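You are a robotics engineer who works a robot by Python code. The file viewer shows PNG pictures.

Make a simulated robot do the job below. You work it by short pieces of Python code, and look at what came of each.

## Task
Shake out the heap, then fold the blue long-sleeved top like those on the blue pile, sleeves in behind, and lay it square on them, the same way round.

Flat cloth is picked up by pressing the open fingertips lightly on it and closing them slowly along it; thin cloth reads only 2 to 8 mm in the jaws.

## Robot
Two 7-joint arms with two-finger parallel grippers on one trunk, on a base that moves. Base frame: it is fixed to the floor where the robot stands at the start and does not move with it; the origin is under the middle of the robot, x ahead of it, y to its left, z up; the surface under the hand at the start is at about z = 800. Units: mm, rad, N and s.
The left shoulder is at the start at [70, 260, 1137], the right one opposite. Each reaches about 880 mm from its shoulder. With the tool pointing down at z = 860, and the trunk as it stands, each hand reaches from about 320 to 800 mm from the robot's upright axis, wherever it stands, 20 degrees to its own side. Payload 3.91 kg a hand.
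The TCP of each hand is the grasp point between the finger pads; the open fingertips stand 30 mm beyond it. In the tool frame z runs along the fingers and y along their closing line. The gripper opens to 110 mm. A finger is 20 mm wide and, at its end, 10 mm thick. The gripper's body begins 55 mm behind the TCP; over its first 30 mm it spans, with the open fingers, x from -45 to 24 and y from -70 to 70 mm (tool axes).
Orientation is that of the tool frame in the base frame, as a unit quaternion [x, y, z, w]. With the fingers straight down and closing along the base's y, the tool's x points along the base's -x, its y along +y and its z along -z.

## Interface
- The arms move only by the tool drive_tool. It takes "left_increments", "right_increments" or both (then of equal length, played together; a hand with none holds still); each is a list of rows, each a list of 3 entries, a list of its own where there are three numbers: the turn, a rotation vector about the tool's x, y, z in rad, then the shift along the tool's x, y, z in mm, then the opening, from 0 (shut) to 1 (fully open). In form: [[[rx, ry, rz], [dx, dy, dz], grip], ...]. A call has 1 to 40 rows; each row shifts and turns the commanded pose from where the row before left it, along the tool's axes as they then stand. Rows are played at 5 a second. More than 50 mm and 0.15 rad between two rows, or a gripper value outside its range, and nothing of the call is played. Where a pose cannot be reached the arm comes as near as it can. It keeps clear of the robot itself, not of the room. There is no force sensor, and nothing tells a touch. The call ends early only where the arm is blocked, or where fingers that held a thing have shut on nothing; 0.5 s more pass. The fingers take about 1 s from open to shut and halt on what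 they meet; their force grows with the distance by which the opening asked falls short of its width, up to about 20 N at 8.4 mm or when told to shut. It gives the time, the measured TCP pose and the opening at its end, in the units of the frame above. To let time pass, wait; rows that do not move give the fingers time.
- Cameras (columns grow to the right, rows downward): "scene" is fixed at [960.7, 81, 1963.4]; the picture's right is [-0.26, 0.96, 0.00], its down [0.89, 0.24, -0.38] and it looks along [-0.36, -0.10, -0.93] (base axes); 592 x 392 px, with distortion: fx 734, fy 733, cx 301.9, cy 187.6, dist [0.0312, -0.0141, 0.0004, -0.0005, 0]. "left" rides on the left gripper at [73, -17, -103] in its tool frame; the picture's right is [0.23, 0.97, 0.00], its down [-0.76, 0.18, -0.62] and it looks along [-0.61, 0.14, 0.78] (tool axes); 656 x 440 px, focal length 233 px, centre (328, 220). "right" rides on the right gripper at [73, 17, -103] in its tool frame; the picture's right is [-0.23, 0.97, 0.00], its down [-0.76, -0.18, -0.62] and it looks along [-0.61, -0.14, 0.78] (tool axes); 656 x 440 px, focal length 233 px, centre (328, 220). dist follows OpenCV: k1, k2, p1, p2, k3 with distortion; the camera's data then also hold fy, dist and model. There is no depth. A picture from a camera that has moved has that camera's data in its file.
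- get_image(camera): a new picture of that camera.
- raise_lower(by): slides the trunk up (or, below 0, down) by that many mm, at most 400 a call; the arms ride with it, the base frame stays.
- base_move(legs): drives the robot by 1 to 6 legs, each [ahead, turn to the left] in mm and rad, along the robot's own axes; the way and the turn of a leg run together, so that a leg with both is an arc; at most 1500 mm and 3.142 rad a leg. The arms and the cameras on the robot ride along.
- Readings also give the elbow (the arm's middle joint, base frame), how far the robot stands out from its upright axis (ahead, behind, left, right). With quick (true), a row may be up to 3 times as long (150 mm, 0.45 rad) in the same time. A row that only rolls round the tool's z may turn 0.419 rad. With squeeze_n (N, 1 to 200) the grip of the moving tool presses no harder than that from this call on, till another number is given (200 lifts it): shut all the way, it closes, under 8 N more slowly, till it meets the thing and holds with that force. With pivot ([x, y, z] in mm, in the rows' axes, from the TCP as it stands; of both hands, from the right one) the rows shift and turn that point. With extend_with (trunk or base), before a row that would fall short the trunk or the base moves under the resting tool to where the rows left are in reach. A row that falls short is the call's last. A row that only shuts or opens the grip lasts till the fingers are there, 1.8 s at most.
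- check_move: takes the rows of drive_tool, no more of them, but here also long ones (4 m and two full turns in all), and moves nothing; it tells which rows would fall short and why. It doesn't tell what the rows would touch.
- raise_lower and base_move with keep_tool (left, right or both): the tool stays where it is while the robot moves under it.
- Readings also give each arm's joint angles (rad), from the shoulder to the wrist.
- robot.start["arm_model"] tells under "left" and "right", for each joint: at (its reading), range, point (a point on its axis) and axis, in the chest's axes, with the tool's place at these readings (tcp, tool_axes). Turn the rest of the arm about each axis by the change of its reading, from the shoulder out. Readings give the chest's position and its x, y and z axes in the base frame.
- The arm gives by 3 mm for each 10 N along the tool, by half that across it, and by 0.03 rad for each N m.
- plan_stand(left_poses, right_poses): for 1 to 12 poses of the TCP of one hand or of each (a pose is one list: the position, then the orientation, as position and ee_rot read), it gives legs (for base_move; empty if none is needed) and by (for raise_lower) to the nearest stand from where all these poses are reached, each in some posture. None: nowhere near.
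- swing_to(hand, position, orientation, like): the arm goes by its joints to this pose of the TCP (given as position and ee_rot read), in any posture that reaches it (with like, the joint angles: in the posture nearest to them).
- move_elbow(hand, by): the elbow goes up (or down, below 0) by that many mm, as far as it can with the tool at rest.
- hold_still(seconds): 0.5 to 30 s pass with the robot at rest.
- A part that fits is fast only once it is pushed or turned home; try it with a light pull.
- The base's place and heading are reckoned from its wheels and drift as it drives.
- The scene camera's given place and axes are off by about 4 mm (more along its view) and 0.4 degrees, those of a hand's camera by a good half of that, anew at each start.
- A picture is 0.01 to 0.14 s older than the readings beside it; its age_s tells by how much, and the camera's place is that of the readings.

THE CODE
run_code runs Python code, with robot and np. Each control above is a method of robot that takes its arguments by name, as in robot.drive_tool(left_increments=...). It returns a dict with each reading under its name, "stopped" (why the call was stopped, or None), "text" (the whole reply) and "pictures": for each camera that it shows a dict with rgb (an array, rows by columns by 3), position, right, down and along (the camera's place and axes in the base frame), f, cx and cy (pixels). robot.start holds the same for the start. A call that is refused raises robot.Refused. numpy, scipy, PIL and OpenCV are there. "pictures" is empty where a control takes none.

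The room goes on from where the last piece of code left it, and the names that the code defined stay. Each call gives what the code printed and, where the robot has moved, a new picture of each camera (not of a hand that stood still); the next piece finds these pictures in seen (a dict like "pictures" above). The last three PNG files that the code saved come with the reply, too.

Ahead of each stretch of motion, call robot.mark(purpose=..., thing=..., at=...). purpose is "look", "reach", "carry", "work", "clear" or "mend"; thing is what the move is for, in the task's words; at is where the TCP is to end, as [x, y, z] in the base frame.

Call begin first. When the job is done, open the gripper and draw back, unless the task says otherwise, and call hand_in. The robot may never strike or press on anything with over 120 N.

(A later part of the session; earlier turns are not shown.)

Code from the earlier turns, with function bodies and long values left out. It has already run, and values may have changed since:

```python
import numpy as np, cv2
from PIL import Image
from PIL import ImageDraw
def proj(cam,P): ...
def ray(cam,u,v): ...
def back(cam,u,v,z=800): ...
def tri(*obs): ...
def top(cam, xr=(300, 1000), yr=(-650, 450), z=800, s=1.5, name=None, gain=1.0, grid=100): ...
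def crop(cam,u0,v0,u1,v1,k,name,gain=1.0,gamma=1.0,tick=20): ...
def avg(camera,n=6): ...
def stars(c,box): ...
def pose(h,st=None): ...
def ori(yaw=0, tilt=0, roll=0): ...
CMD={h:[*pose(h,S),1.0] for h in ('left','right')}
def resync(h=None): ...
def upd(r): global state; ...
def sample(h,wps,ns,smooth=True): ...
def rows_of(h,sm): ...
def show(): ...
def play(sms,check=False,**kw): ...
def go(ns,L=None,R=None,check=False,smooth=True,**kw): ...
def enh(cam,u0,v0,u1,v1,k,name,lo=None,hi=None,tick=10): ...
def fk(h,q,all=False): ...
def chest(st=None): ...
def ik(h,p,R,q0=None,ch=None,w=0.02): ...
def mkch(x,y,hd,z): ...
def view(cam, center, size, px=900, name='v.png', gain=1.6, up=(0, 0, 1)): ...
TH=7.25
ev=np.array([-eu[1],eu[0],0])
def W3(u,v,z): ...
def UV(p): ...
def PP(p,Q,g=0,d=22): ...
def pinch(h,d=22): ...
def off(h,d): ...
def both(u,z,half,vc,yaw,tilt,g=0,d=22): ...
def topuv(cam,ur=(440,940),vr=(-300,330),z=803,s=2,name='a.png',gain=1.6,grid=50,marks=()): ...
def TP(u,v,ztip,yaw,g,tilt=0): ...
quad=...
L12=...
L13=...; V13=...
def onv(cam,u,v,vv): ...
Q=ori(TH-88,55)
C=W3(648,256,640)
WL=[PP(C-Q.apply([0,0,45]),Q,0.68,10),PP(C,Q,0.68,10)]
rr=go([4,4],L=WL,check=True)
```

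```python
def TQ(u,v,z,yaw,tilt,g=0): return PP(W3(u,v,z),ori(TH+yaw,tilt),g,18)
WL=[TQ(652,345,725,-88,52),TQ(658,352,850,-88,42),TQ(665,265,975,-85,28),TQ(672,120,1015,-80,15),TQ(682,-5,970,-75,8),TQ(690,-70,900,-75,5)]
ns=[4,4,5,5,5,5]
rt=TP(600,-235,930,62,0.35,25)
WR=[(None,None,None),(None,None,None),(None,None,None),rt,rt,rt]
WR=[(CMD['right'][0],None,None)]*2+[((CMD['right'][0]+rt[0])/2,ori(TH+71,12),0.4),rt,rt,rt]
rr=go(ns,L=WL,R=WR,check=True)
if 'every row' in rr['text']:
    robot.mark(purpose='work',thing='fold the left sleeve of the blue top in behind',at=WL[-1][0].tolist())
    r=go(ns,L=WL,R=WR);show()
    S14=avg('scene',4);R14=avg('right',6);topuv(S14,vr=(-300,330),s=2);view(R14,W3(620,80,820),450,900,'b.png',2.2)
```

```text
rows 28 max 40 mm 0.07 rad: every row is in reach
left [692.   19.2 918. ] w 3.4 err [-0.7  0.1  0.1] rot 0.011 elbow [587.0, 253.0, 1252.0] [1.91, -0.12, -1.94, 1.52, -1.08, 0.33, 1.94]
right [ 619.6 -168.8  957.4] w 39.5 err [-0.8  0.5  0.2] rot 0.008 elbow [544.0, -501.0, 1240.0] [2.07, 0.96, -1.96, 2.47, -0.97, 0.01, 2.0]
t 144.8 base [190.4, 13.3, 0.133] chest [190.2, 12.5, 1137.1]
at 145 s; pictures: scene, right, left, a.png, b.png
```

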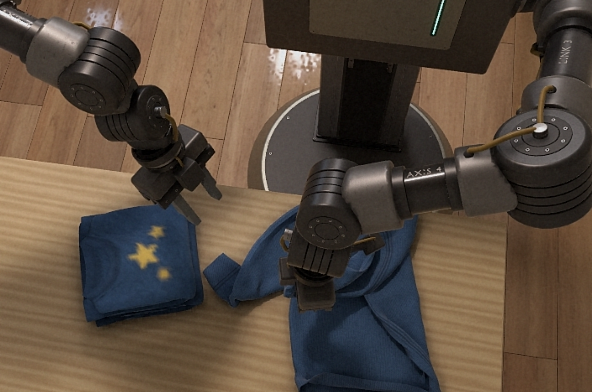

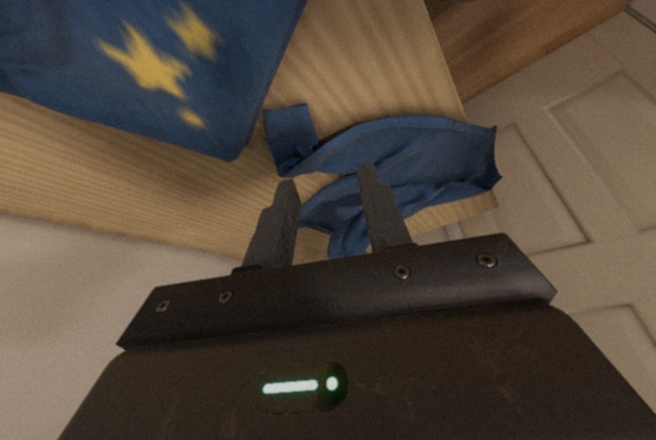

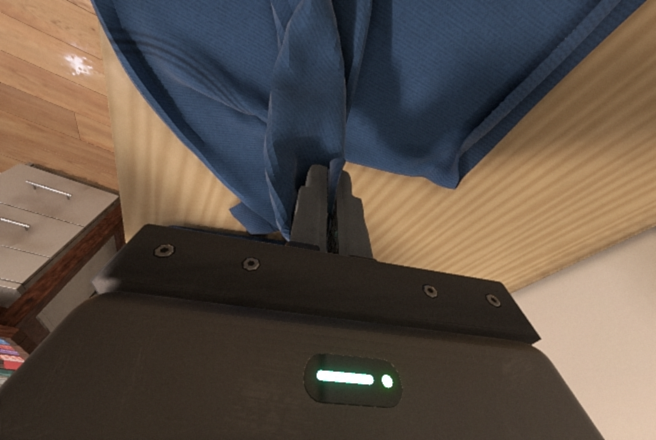

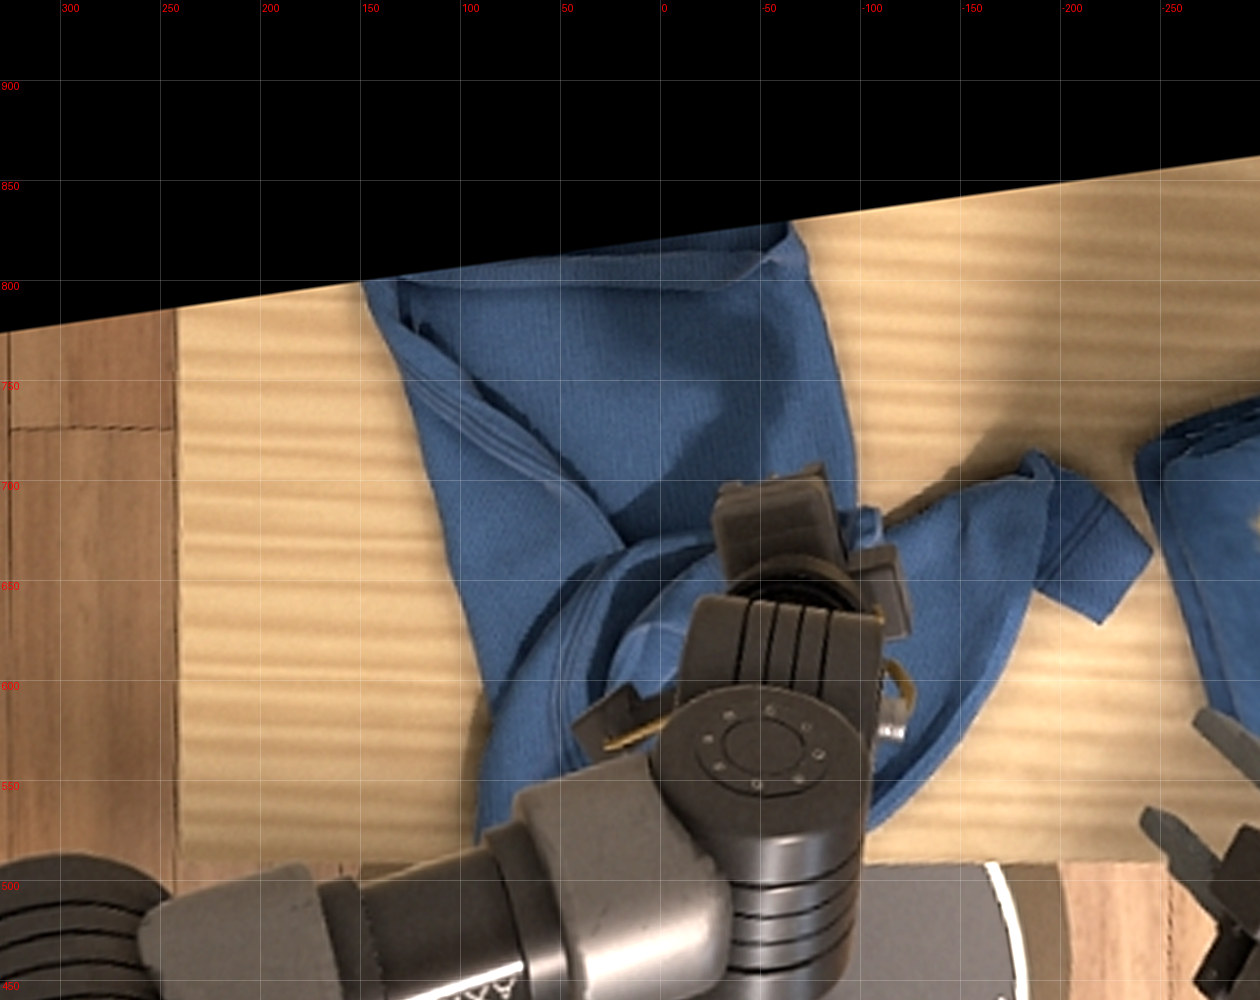

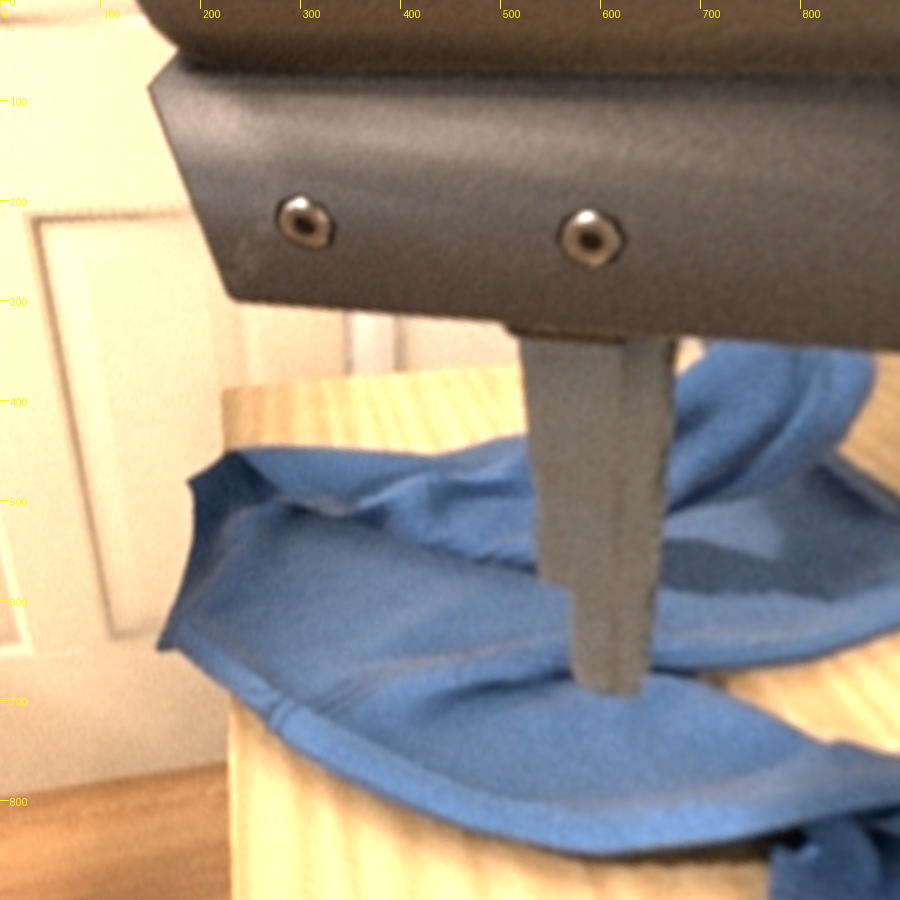

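```python
WL=[TQ(660,50,955,-100,5),TQ(635,200,950,-125,5),TQ(630,305,880,-145,5)]
ns=[5,6,6]
rr=go(ns,L=WL,check=True)
if 'every row' in rr['text']:
    robot.mark(purpose='mend',thing='left fold of the blue top, rolled too far in',at=WL[-1][0].tolist())
    r=go(ns,L=WL);show()
    S14=avg('scene',4);topuv(S14,vr=(-300,400),s=1.8)
```

```text
rows 17 max 33 mm 0.11 rad: every row is in reach
left [587.8 383.8 897.4] w 3.4 err [ 0.2  0.7 -0.5] rot 0.003 elbow [453.0, 565.0, 1243.0] [2.02, 0.8, -2.16, 2.09, -1.17, 0.22, 0.27]
right [ 619.6 -168.4  957.5] w 39.5 err [-0.8  0.9  0.3] rot 0.008 elbow [544.0, -501.0, 1240.0] [2.07, 0.96, -1.96, 2.47, -0.97, 0.01, 2.0]
t 149.2 base [190.4, 13.3, 0.133] chest [190.1, 13.0, 1136.3]
at 149 s; pictures: scene, left, a.png
```

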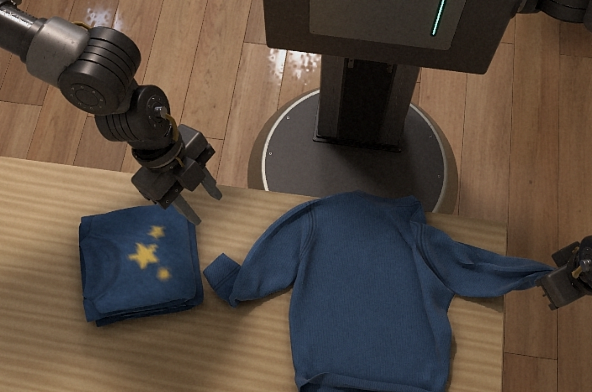

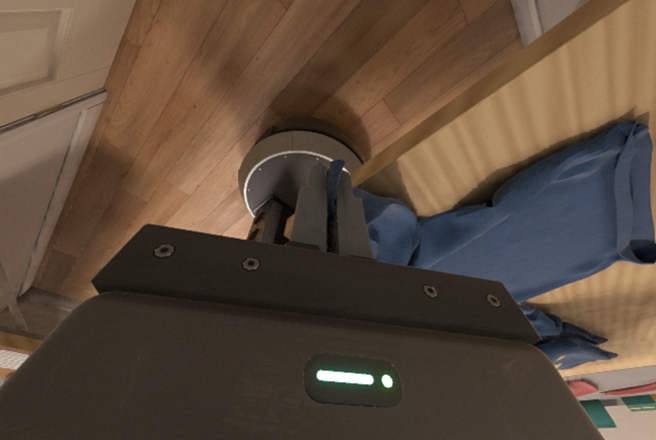

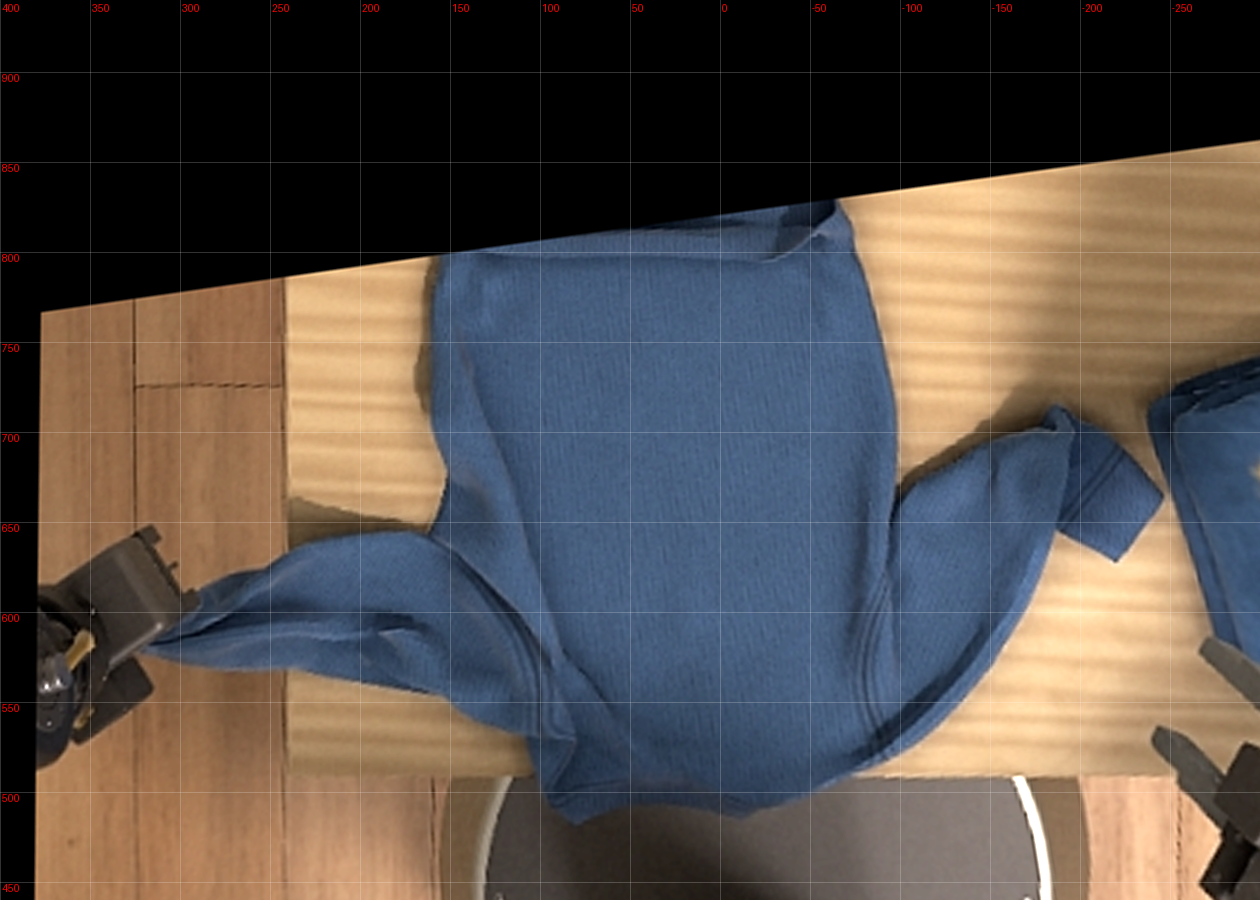

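```python
WL=[TQ(662,362,850,-150,5)]
r=go([5],L=WL);S14=avg('scene',3);topuv(S14,vr=(-300,400),s=1.6,name='b.png')
```

```text
at 151 s; pictures: scene, left, b.png
```

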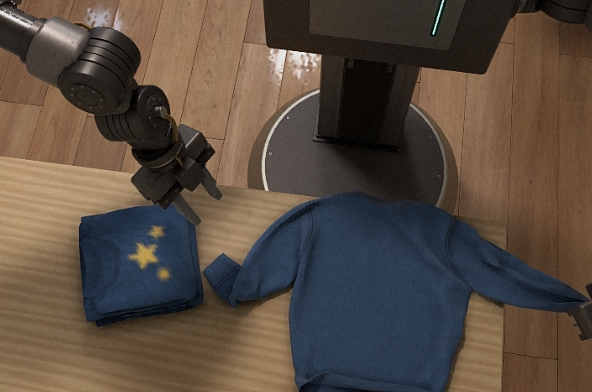

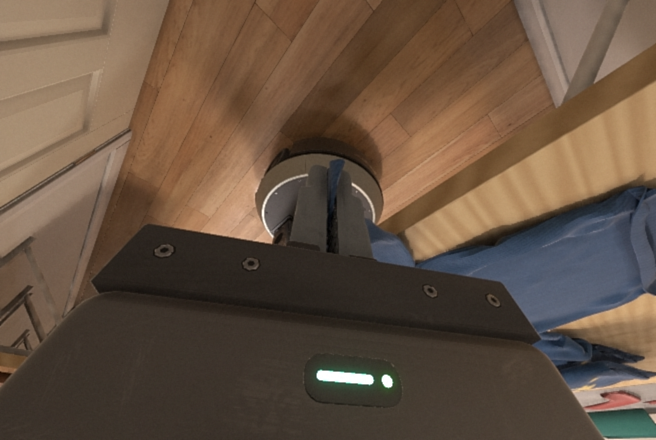

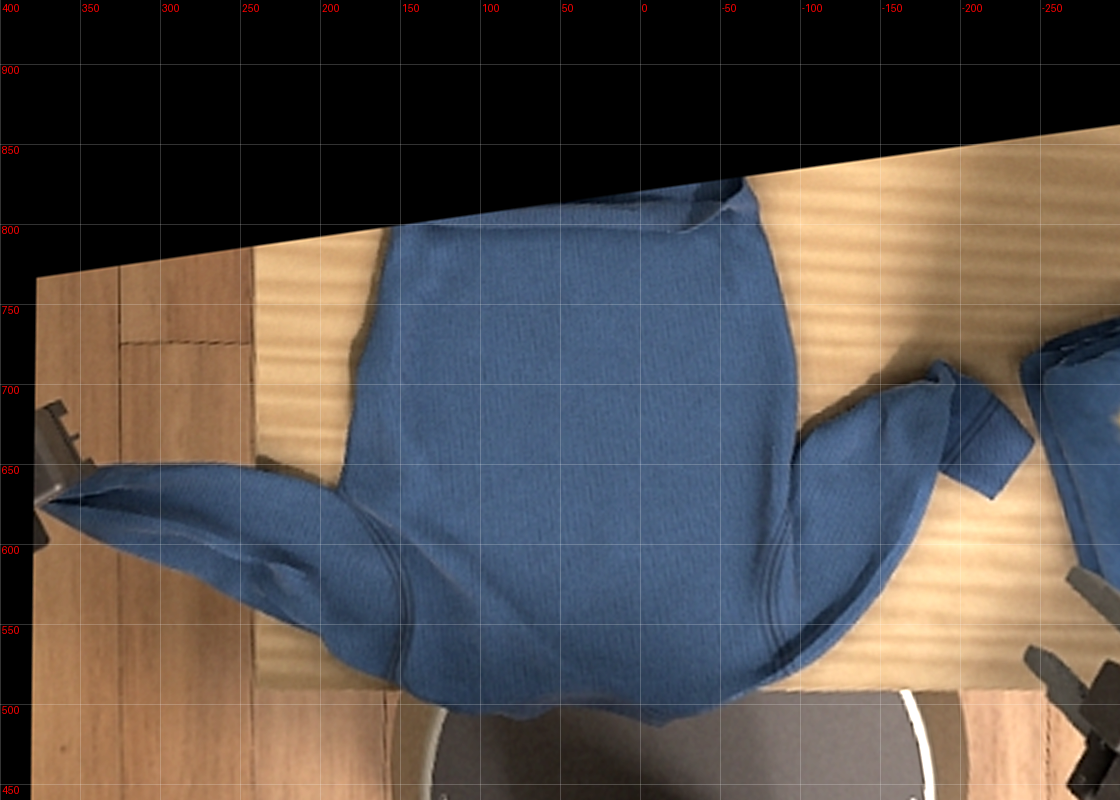

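```python
WL=[TQ(648,300,930,-155,5),TQ(632,160,995,-162,3),TQ(622,20,960,-170,0),TQ(620,-55,895,-175,0)]
ns=[4,5,5,5]
rr=go(ns,L=WL,check=True)
if 'every row' in rr['text']:
    robot.mark(purpose='work',thing='fold the left sleeve of the blue top in behind',at=WL[-1][0].tolist())
    r=go(ns,L=WL);show()
    S14=avg('scene',4);R14=avg('right',6);topuv(S14,vr=(-300,330),s=2,z=808);view(R14,W3(620,80,820),450,800,'b.png',2.2)
```

```text
rows 19 max 34 mm 0.03 rad: every row is in reach
left [620.8  23.4 913.5] w 3.4 err [-1.2 -0.3  0.5] rot 0.006 elbow [580.0, 244.0, 1270.0] [1.97, -0.14, -1.93, 1.76, -1.09, 0.31, 0.42]
right [ 619.8 -169.2  957.4] w 39.5 err [-0.6  0.1  0.2] rot 0.008 elbow [544.0, -501.0, 1240.0] [2.07, 0.96, -1.96, 2.47, -0.97, 0.01, 2.0]
t 155.3 base [190.4, 13.3, 0.133] chest [190.1, 12.3, 1136.6]
at 155 s; pictures: scene, left, a.png, b.png
```

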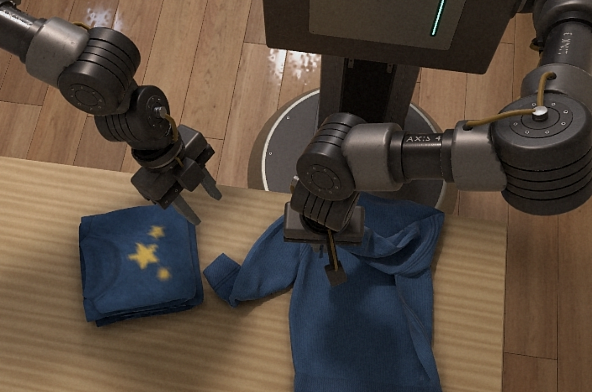

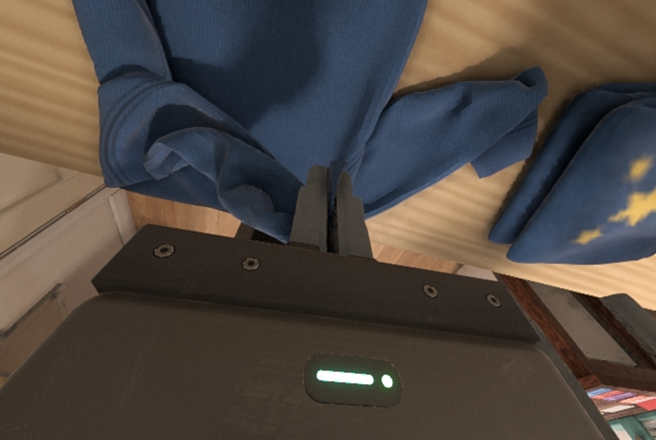

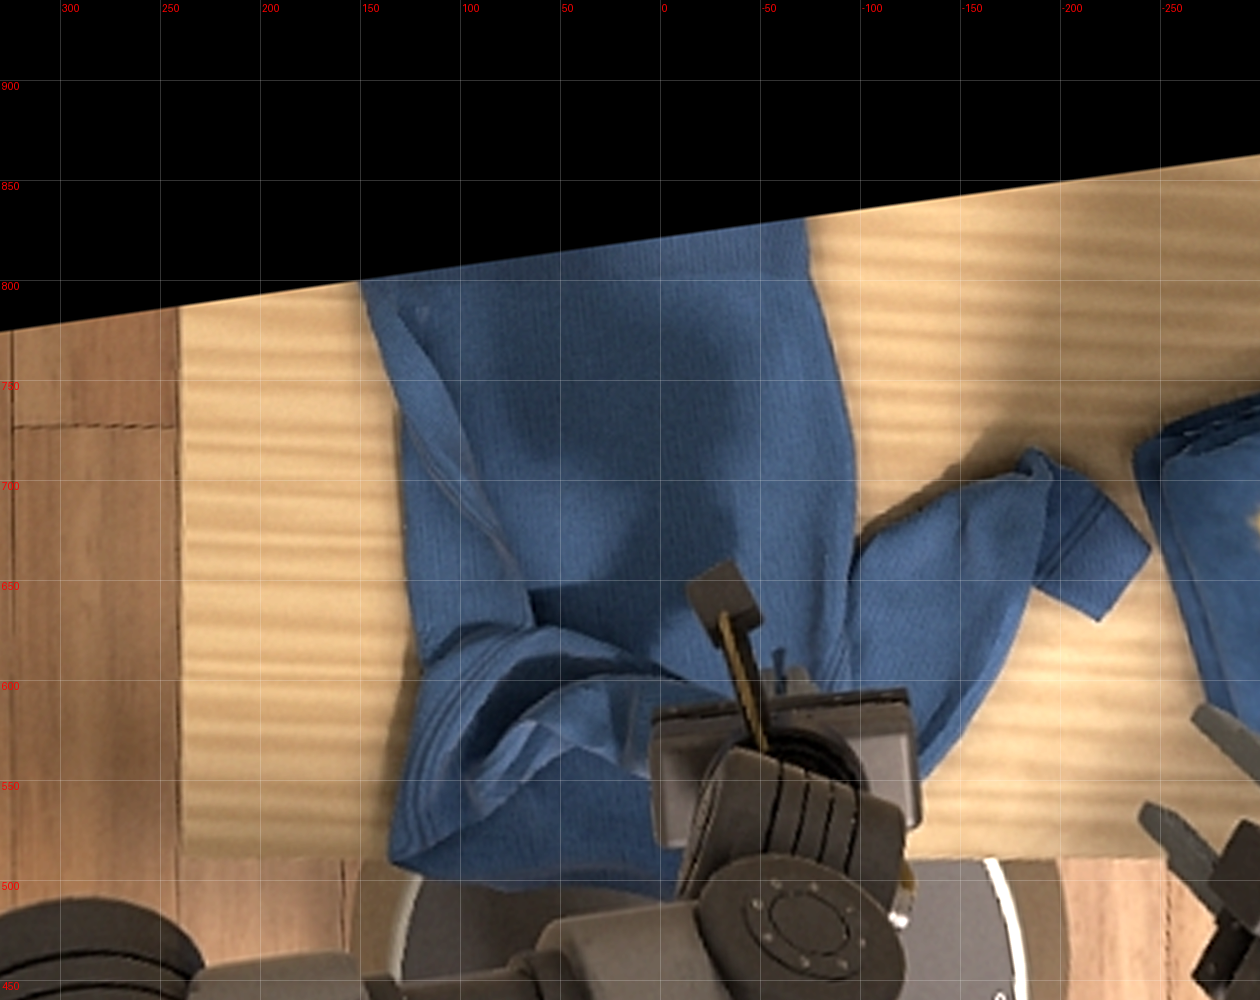

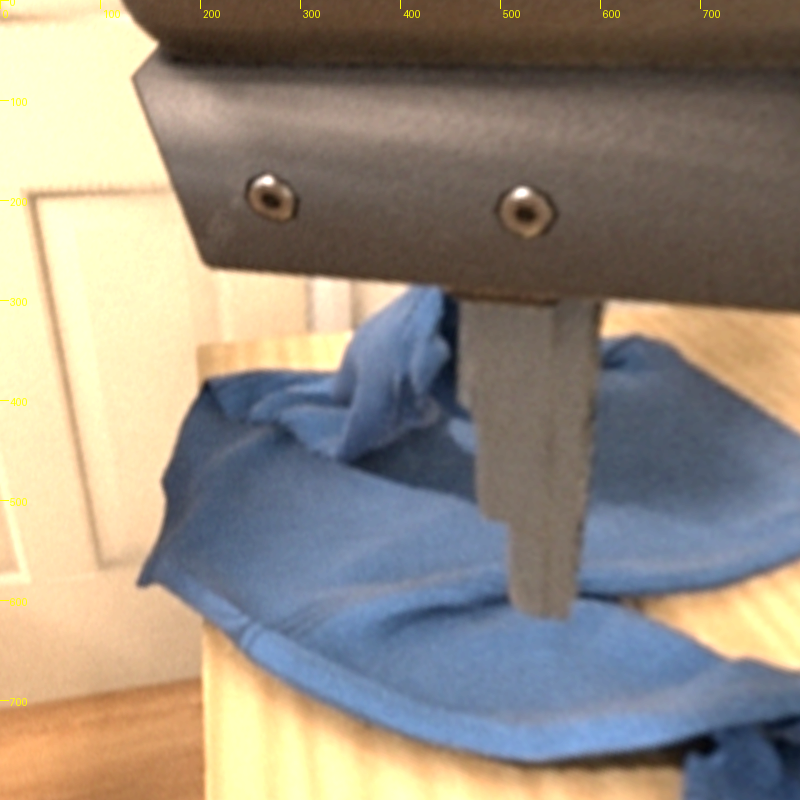

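```python
WL=[TQ(665,-72,875,-185,0),TQ(706,-58,850,-198,0),TQ(724,-12,828,-210,0)]
ns=[3,4,5]
rr=go(ns,L=WL,check=True)
if 'every row' in rr['text']:
    r=go(ns,L=WL);show()
    S14=avg('scene',4);L14=avg('left',6);topuv(S14,vr=(-300,330),s=2,z=808);topuv(L14,vr=(-200,250),s=2,z=810,name='b.png')
```

```text
rows 12 max 21 mm 0.07 rad: every row is in reach
left [718.7  79.2 846.2] w 3.4 err [-1.  -0.3  0.2] rot 0.005 elbow [595.0, 255.0, 1225.0] [1.86, -0.12, -2.19, 1.44, -0.95, 0.36, -0.51]
right [ 619.8 -168.8  957.4] w 39.5 err [-0.6  0.5  0.2] rot 0.008 elbow [544.0, -501.0, 1240.0] [2.06, 0.96, -1.96, 2.47, -0.97, 0.0, 2.0]
t 158.0 base [190.4, 13.3, 0.133] chest [190.2, 12.9, 1137.7]
at 158 s; pictures: scene, left, a.png, b.png
```

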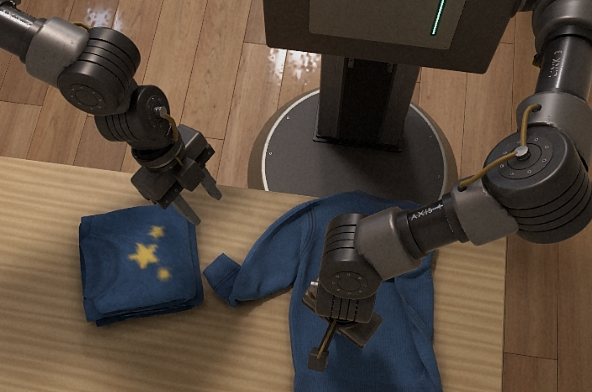

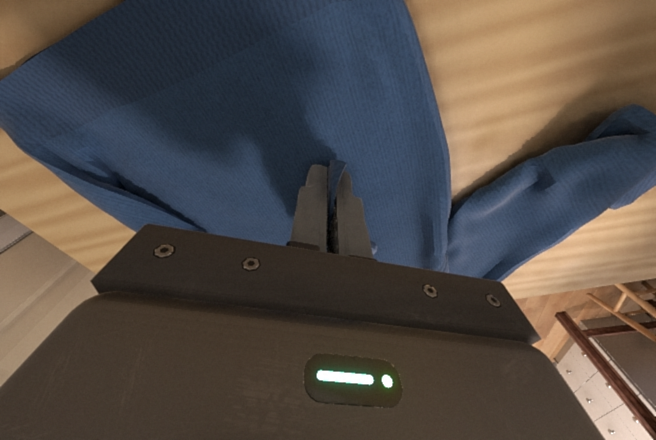

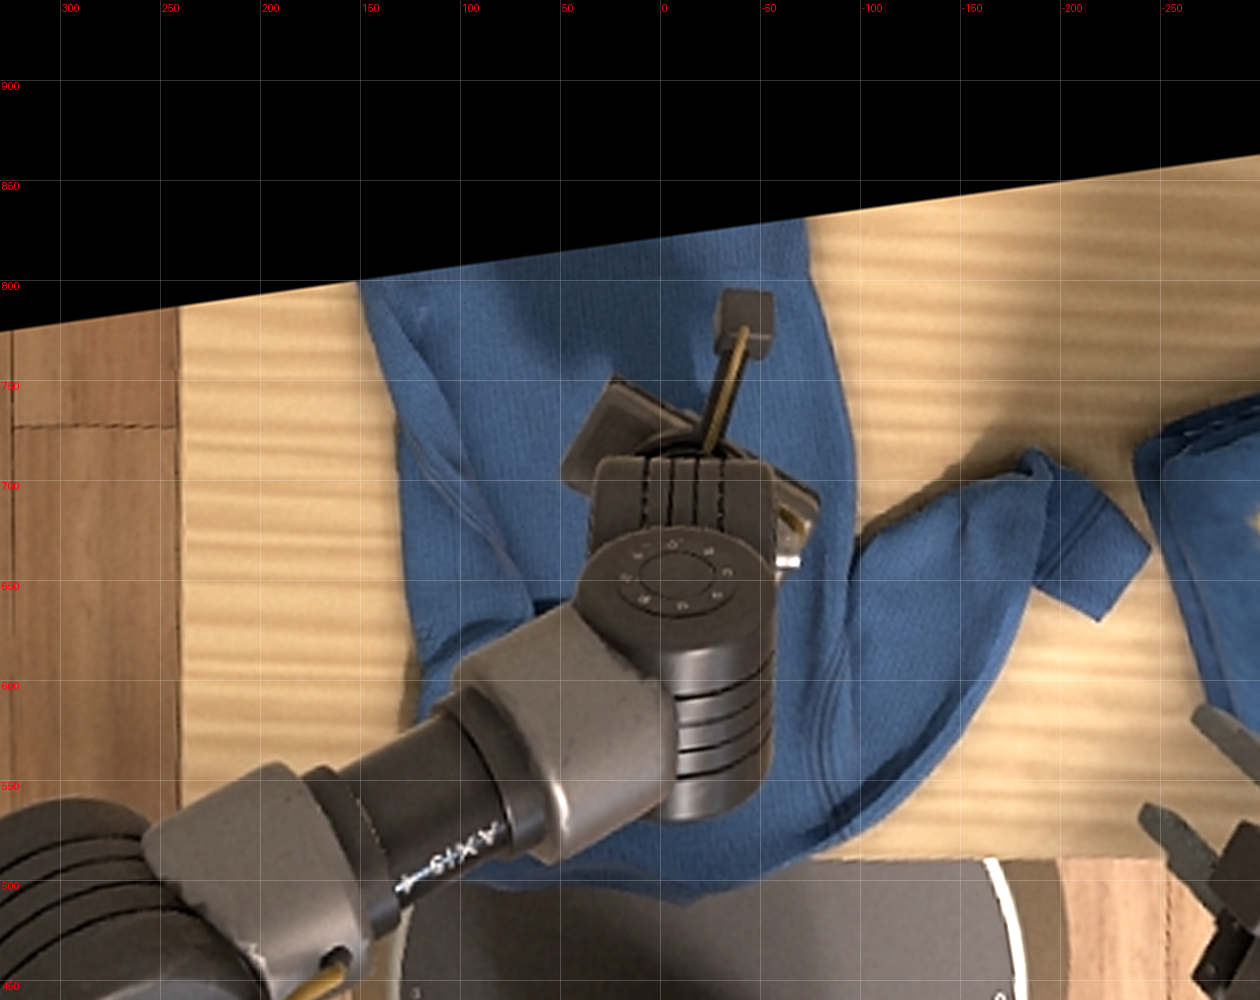

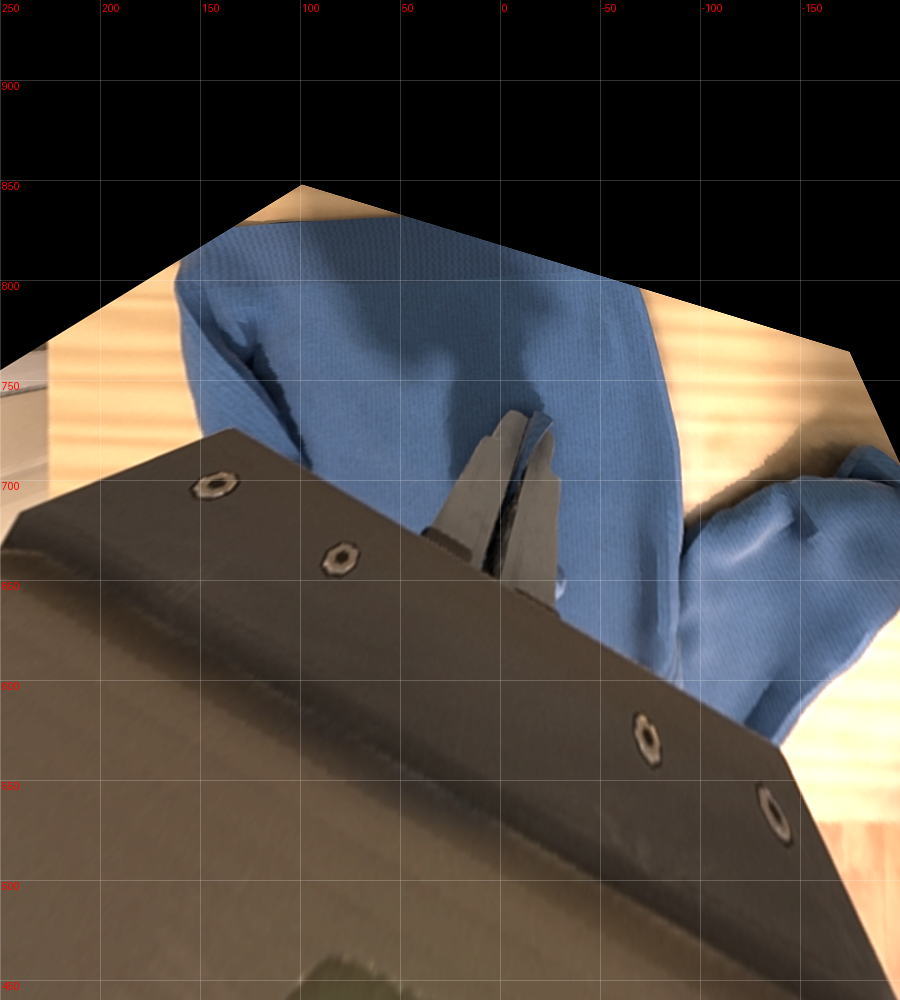

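```python
R15=avg('right',8);Va=view(R14,W3(560,80,820),260,700,None,2.4);Vb=view(R15,W3(560,80,820),260,700,None,2.4)
I=Image.fromarray(np.hstack([Va['rgb'],Vb['rgb']]));D=ImageDraw.Draw(I)
for k in (0,700):
    for vv in (100,120,140):
        q=proj(Vb,W3(507,vv,812));D.ellipse([q[0]+k-2,q[1]-2,q[0]+k+2,q[1]+2],fill=(255,0,0));D.text((q[0]+k-30,q[1]-5),str(vv),fill=(255,0,0))
I.save('a.png')
```

```text
at 158 s; pictures: a.png
```

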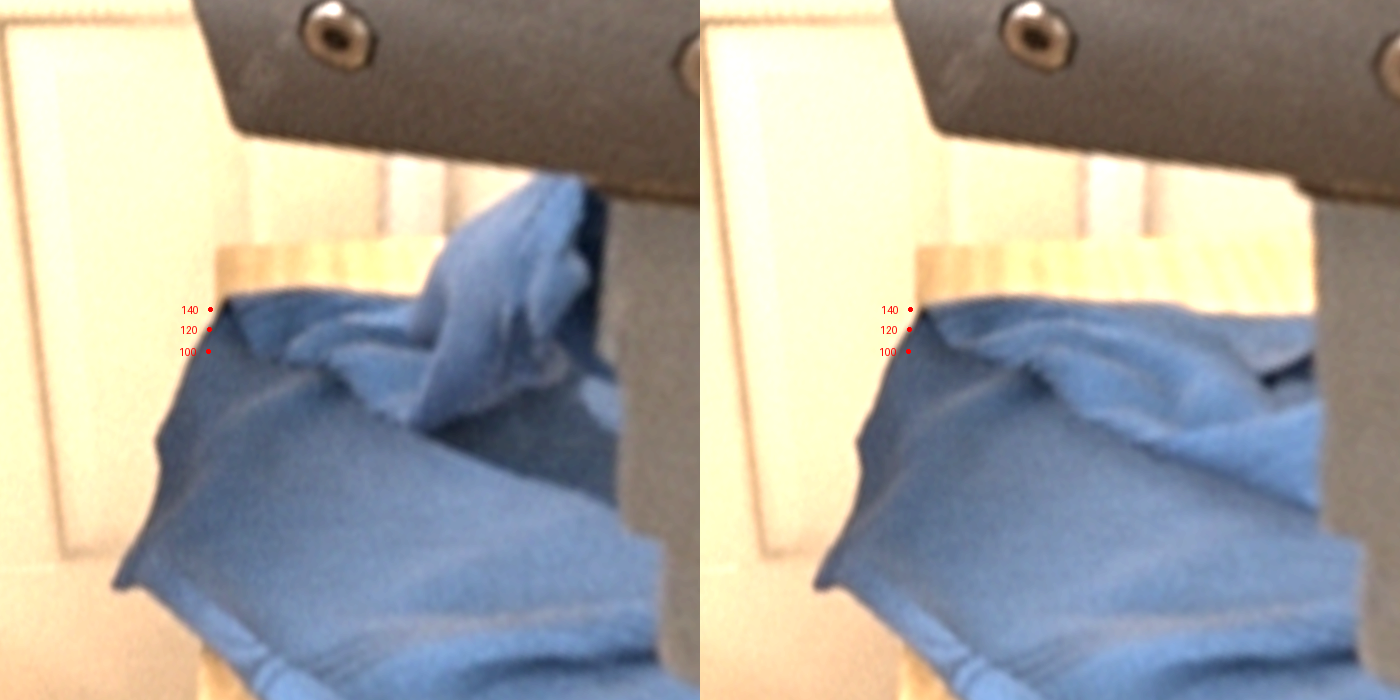

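```python
WL=[TQ(736,-14,822,-210,0),TQ(736,-14,823,-210,0,0.3),TQ(740,-8,900,-205,0,0.35)]
r=go([3,3,3],L=WL)
robot.mark(purpose='reach',thing='right cuff of the blue top',at=W3(660,-215,832).tolist())
WL=[TP(760,110,925,-170,0.4),TP(770,230,930,-125,0.45)]
WR=[TP(630,-225,915,100,0.3,12),TP(660,-215,880,137,0.3)]
rr=go([7,7],L=WL,R=WR,check=True)
if 'every row' in rr['text']:
    r=go([7,7],L=WL,R=WR);show()
    S16=avg('scene',4);R16=avg('right',6);L16=avg('left',6);topuv(S16,vr=(-300,330),s=2,z=808);topuv(R16,ur=(560,760),vr=(-320,-100),s=4,z=804,name='b.png',gain=2.4,grid=20,marks=[(660,-215)]);topuv(L16,vr=(-150,260),ur=(560,900),s=2.5,z=806,name='c.png',grid=20)
```

```text
rows 14 max 22 mm 0.14 rad: every row is in reach
left [734.8 324.9 959.7] w 50.5 err [-0.  -0.4 -0.3] rot 0.005 elbow [534.0, 453.0, 1276.1] [2.01, 0.43, -2.1, 1.55, -1.25, 0.41, 0.46]
right [ 681.8 -130.3  910.5] w 33.4 err [-0.1 -0.3  0.5] rot 0.008 elbow [632.0, -343.0, 1269.0] [2.0, 0.47, -2.09, 2.05, -1.13, 0.2, 0.71]
t 174.1 base [190.4, 13.3, 0.133] chest [190.1, 12.5, 1137.4]
at 174 s; pictures: scene, right, left, a.png, b.png, c.png
```

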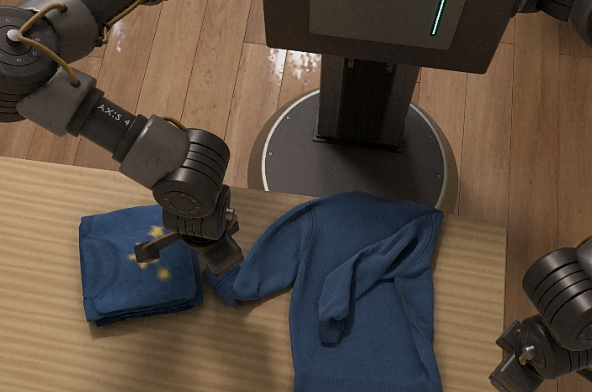

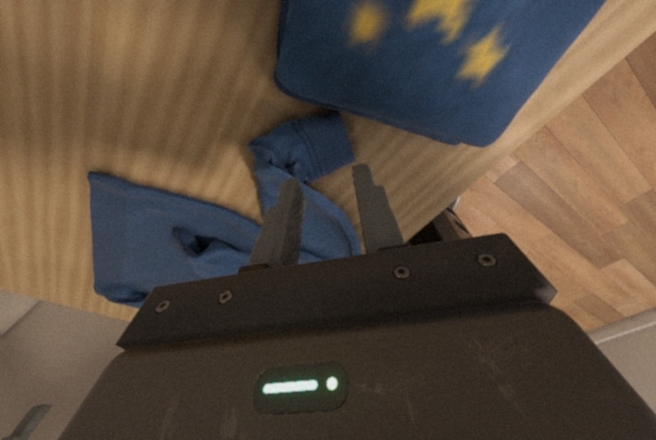

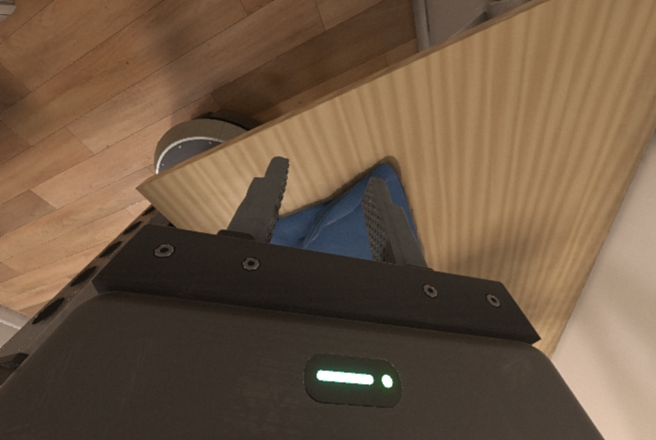

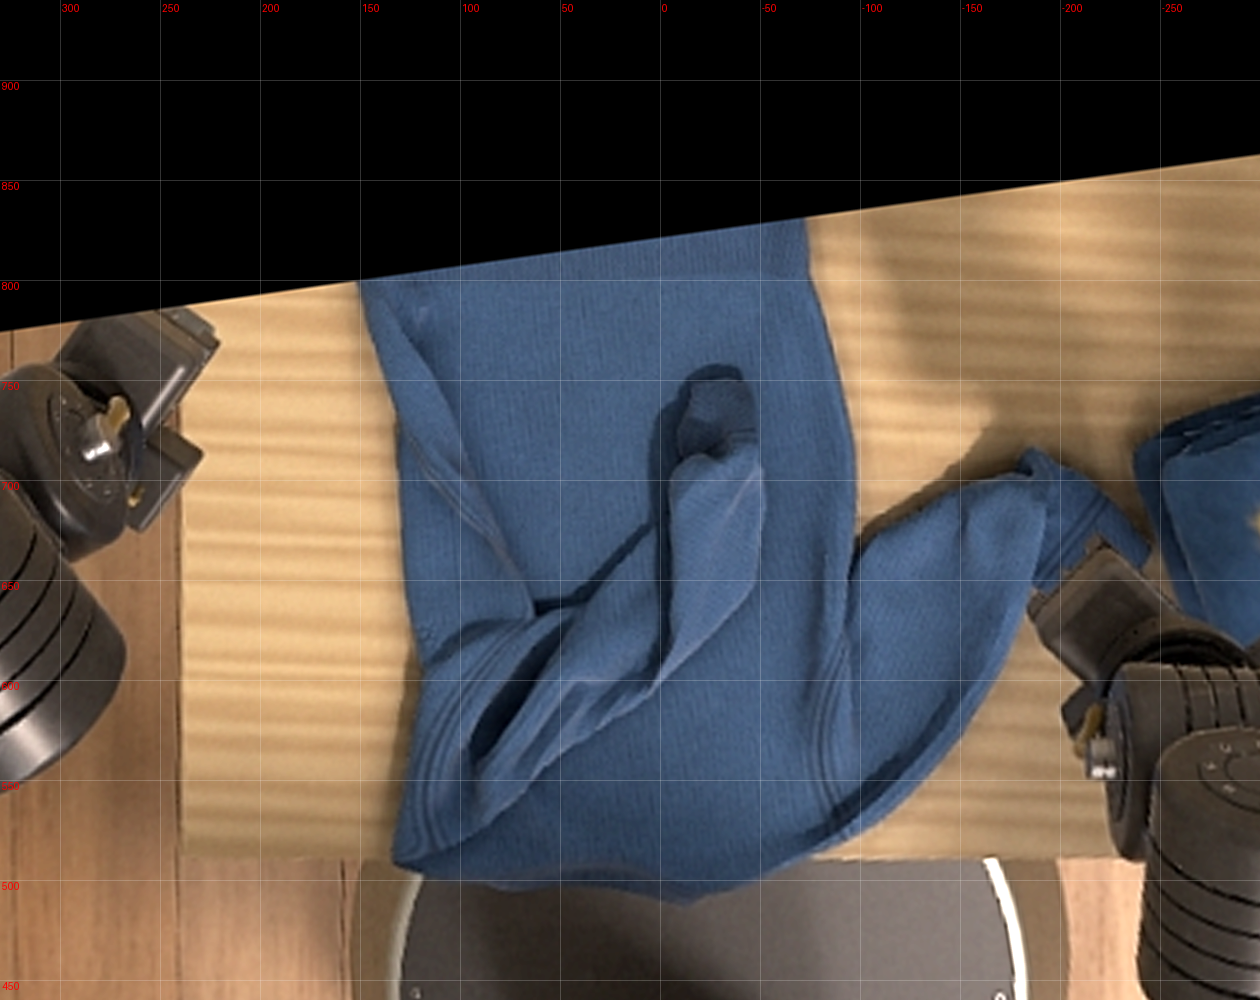

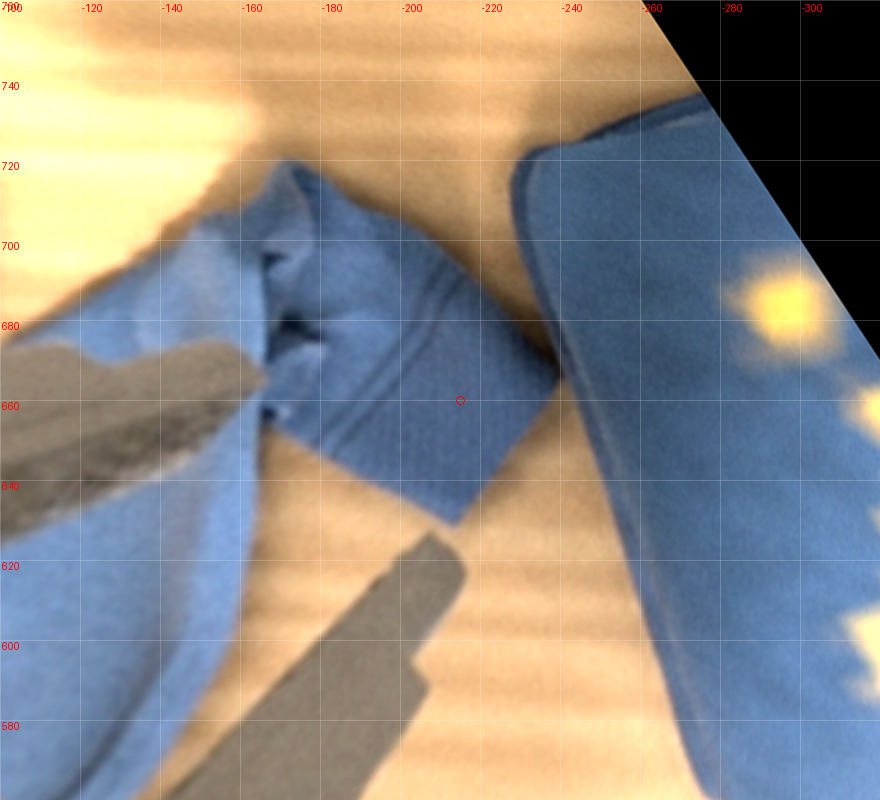

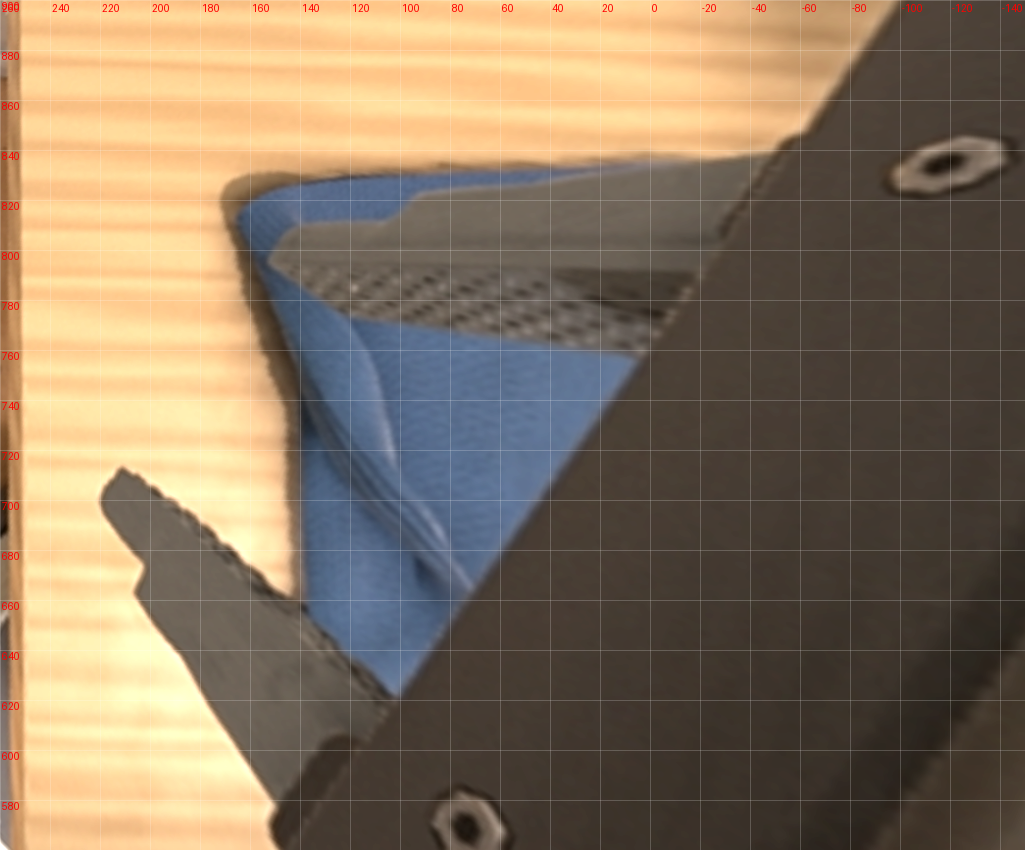

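```python
resync()
robot.mark(purpose='mend',thing='left cuff of the blue top, lying on the right fold line',at=W3(735,-20,840).tolist())
WL=[TP(755,90,905,-160,0.5),TP(740,-18,860,-180,0.5)]
WR=[TP(660,-211,830,137,0.3),TP(660,-211,802,137,0.3)]
rr=go([6,6],L=WL,R=WR,check=True)
if 'every row' in rr['text']:
    r=go([6,6],L=WL,R=WR);show()
    L17=avg('left',8);Ra=avg('right',2);enh(L17,250,80,420,250,6,'a.png');enh(S16,305,270,375,360,10,'b.png');quad([L17,Ra],'c.png')
```

```text
rows 12 max 29 mm 0.12 rad: every row is in reach
left [736.4  75.7 889.7] w 53.6 err [ 0.   0.2 -0.3] rot 0.003 elbow [592.0, 253.0, 1238.0] [1.88, -0.12, -2.1, 1.35, -1.08, 0.43, -0.08]
right [ 682.  -125.9  833.1] w 33.4 err [0.6 0.1 1.1] rot 0.007 elbow [653.0, -328.0, 1215.0] [1.84, 0.44, -2.15, 1.99, -1.05, 0.04, 0.67]
t 176.9 base [190.4, 13.3, 0.133] chest [189.7, 12.8, 1137.9]
at 177 s; pictures: scene, right, left, a.png, b.png, c.png
```

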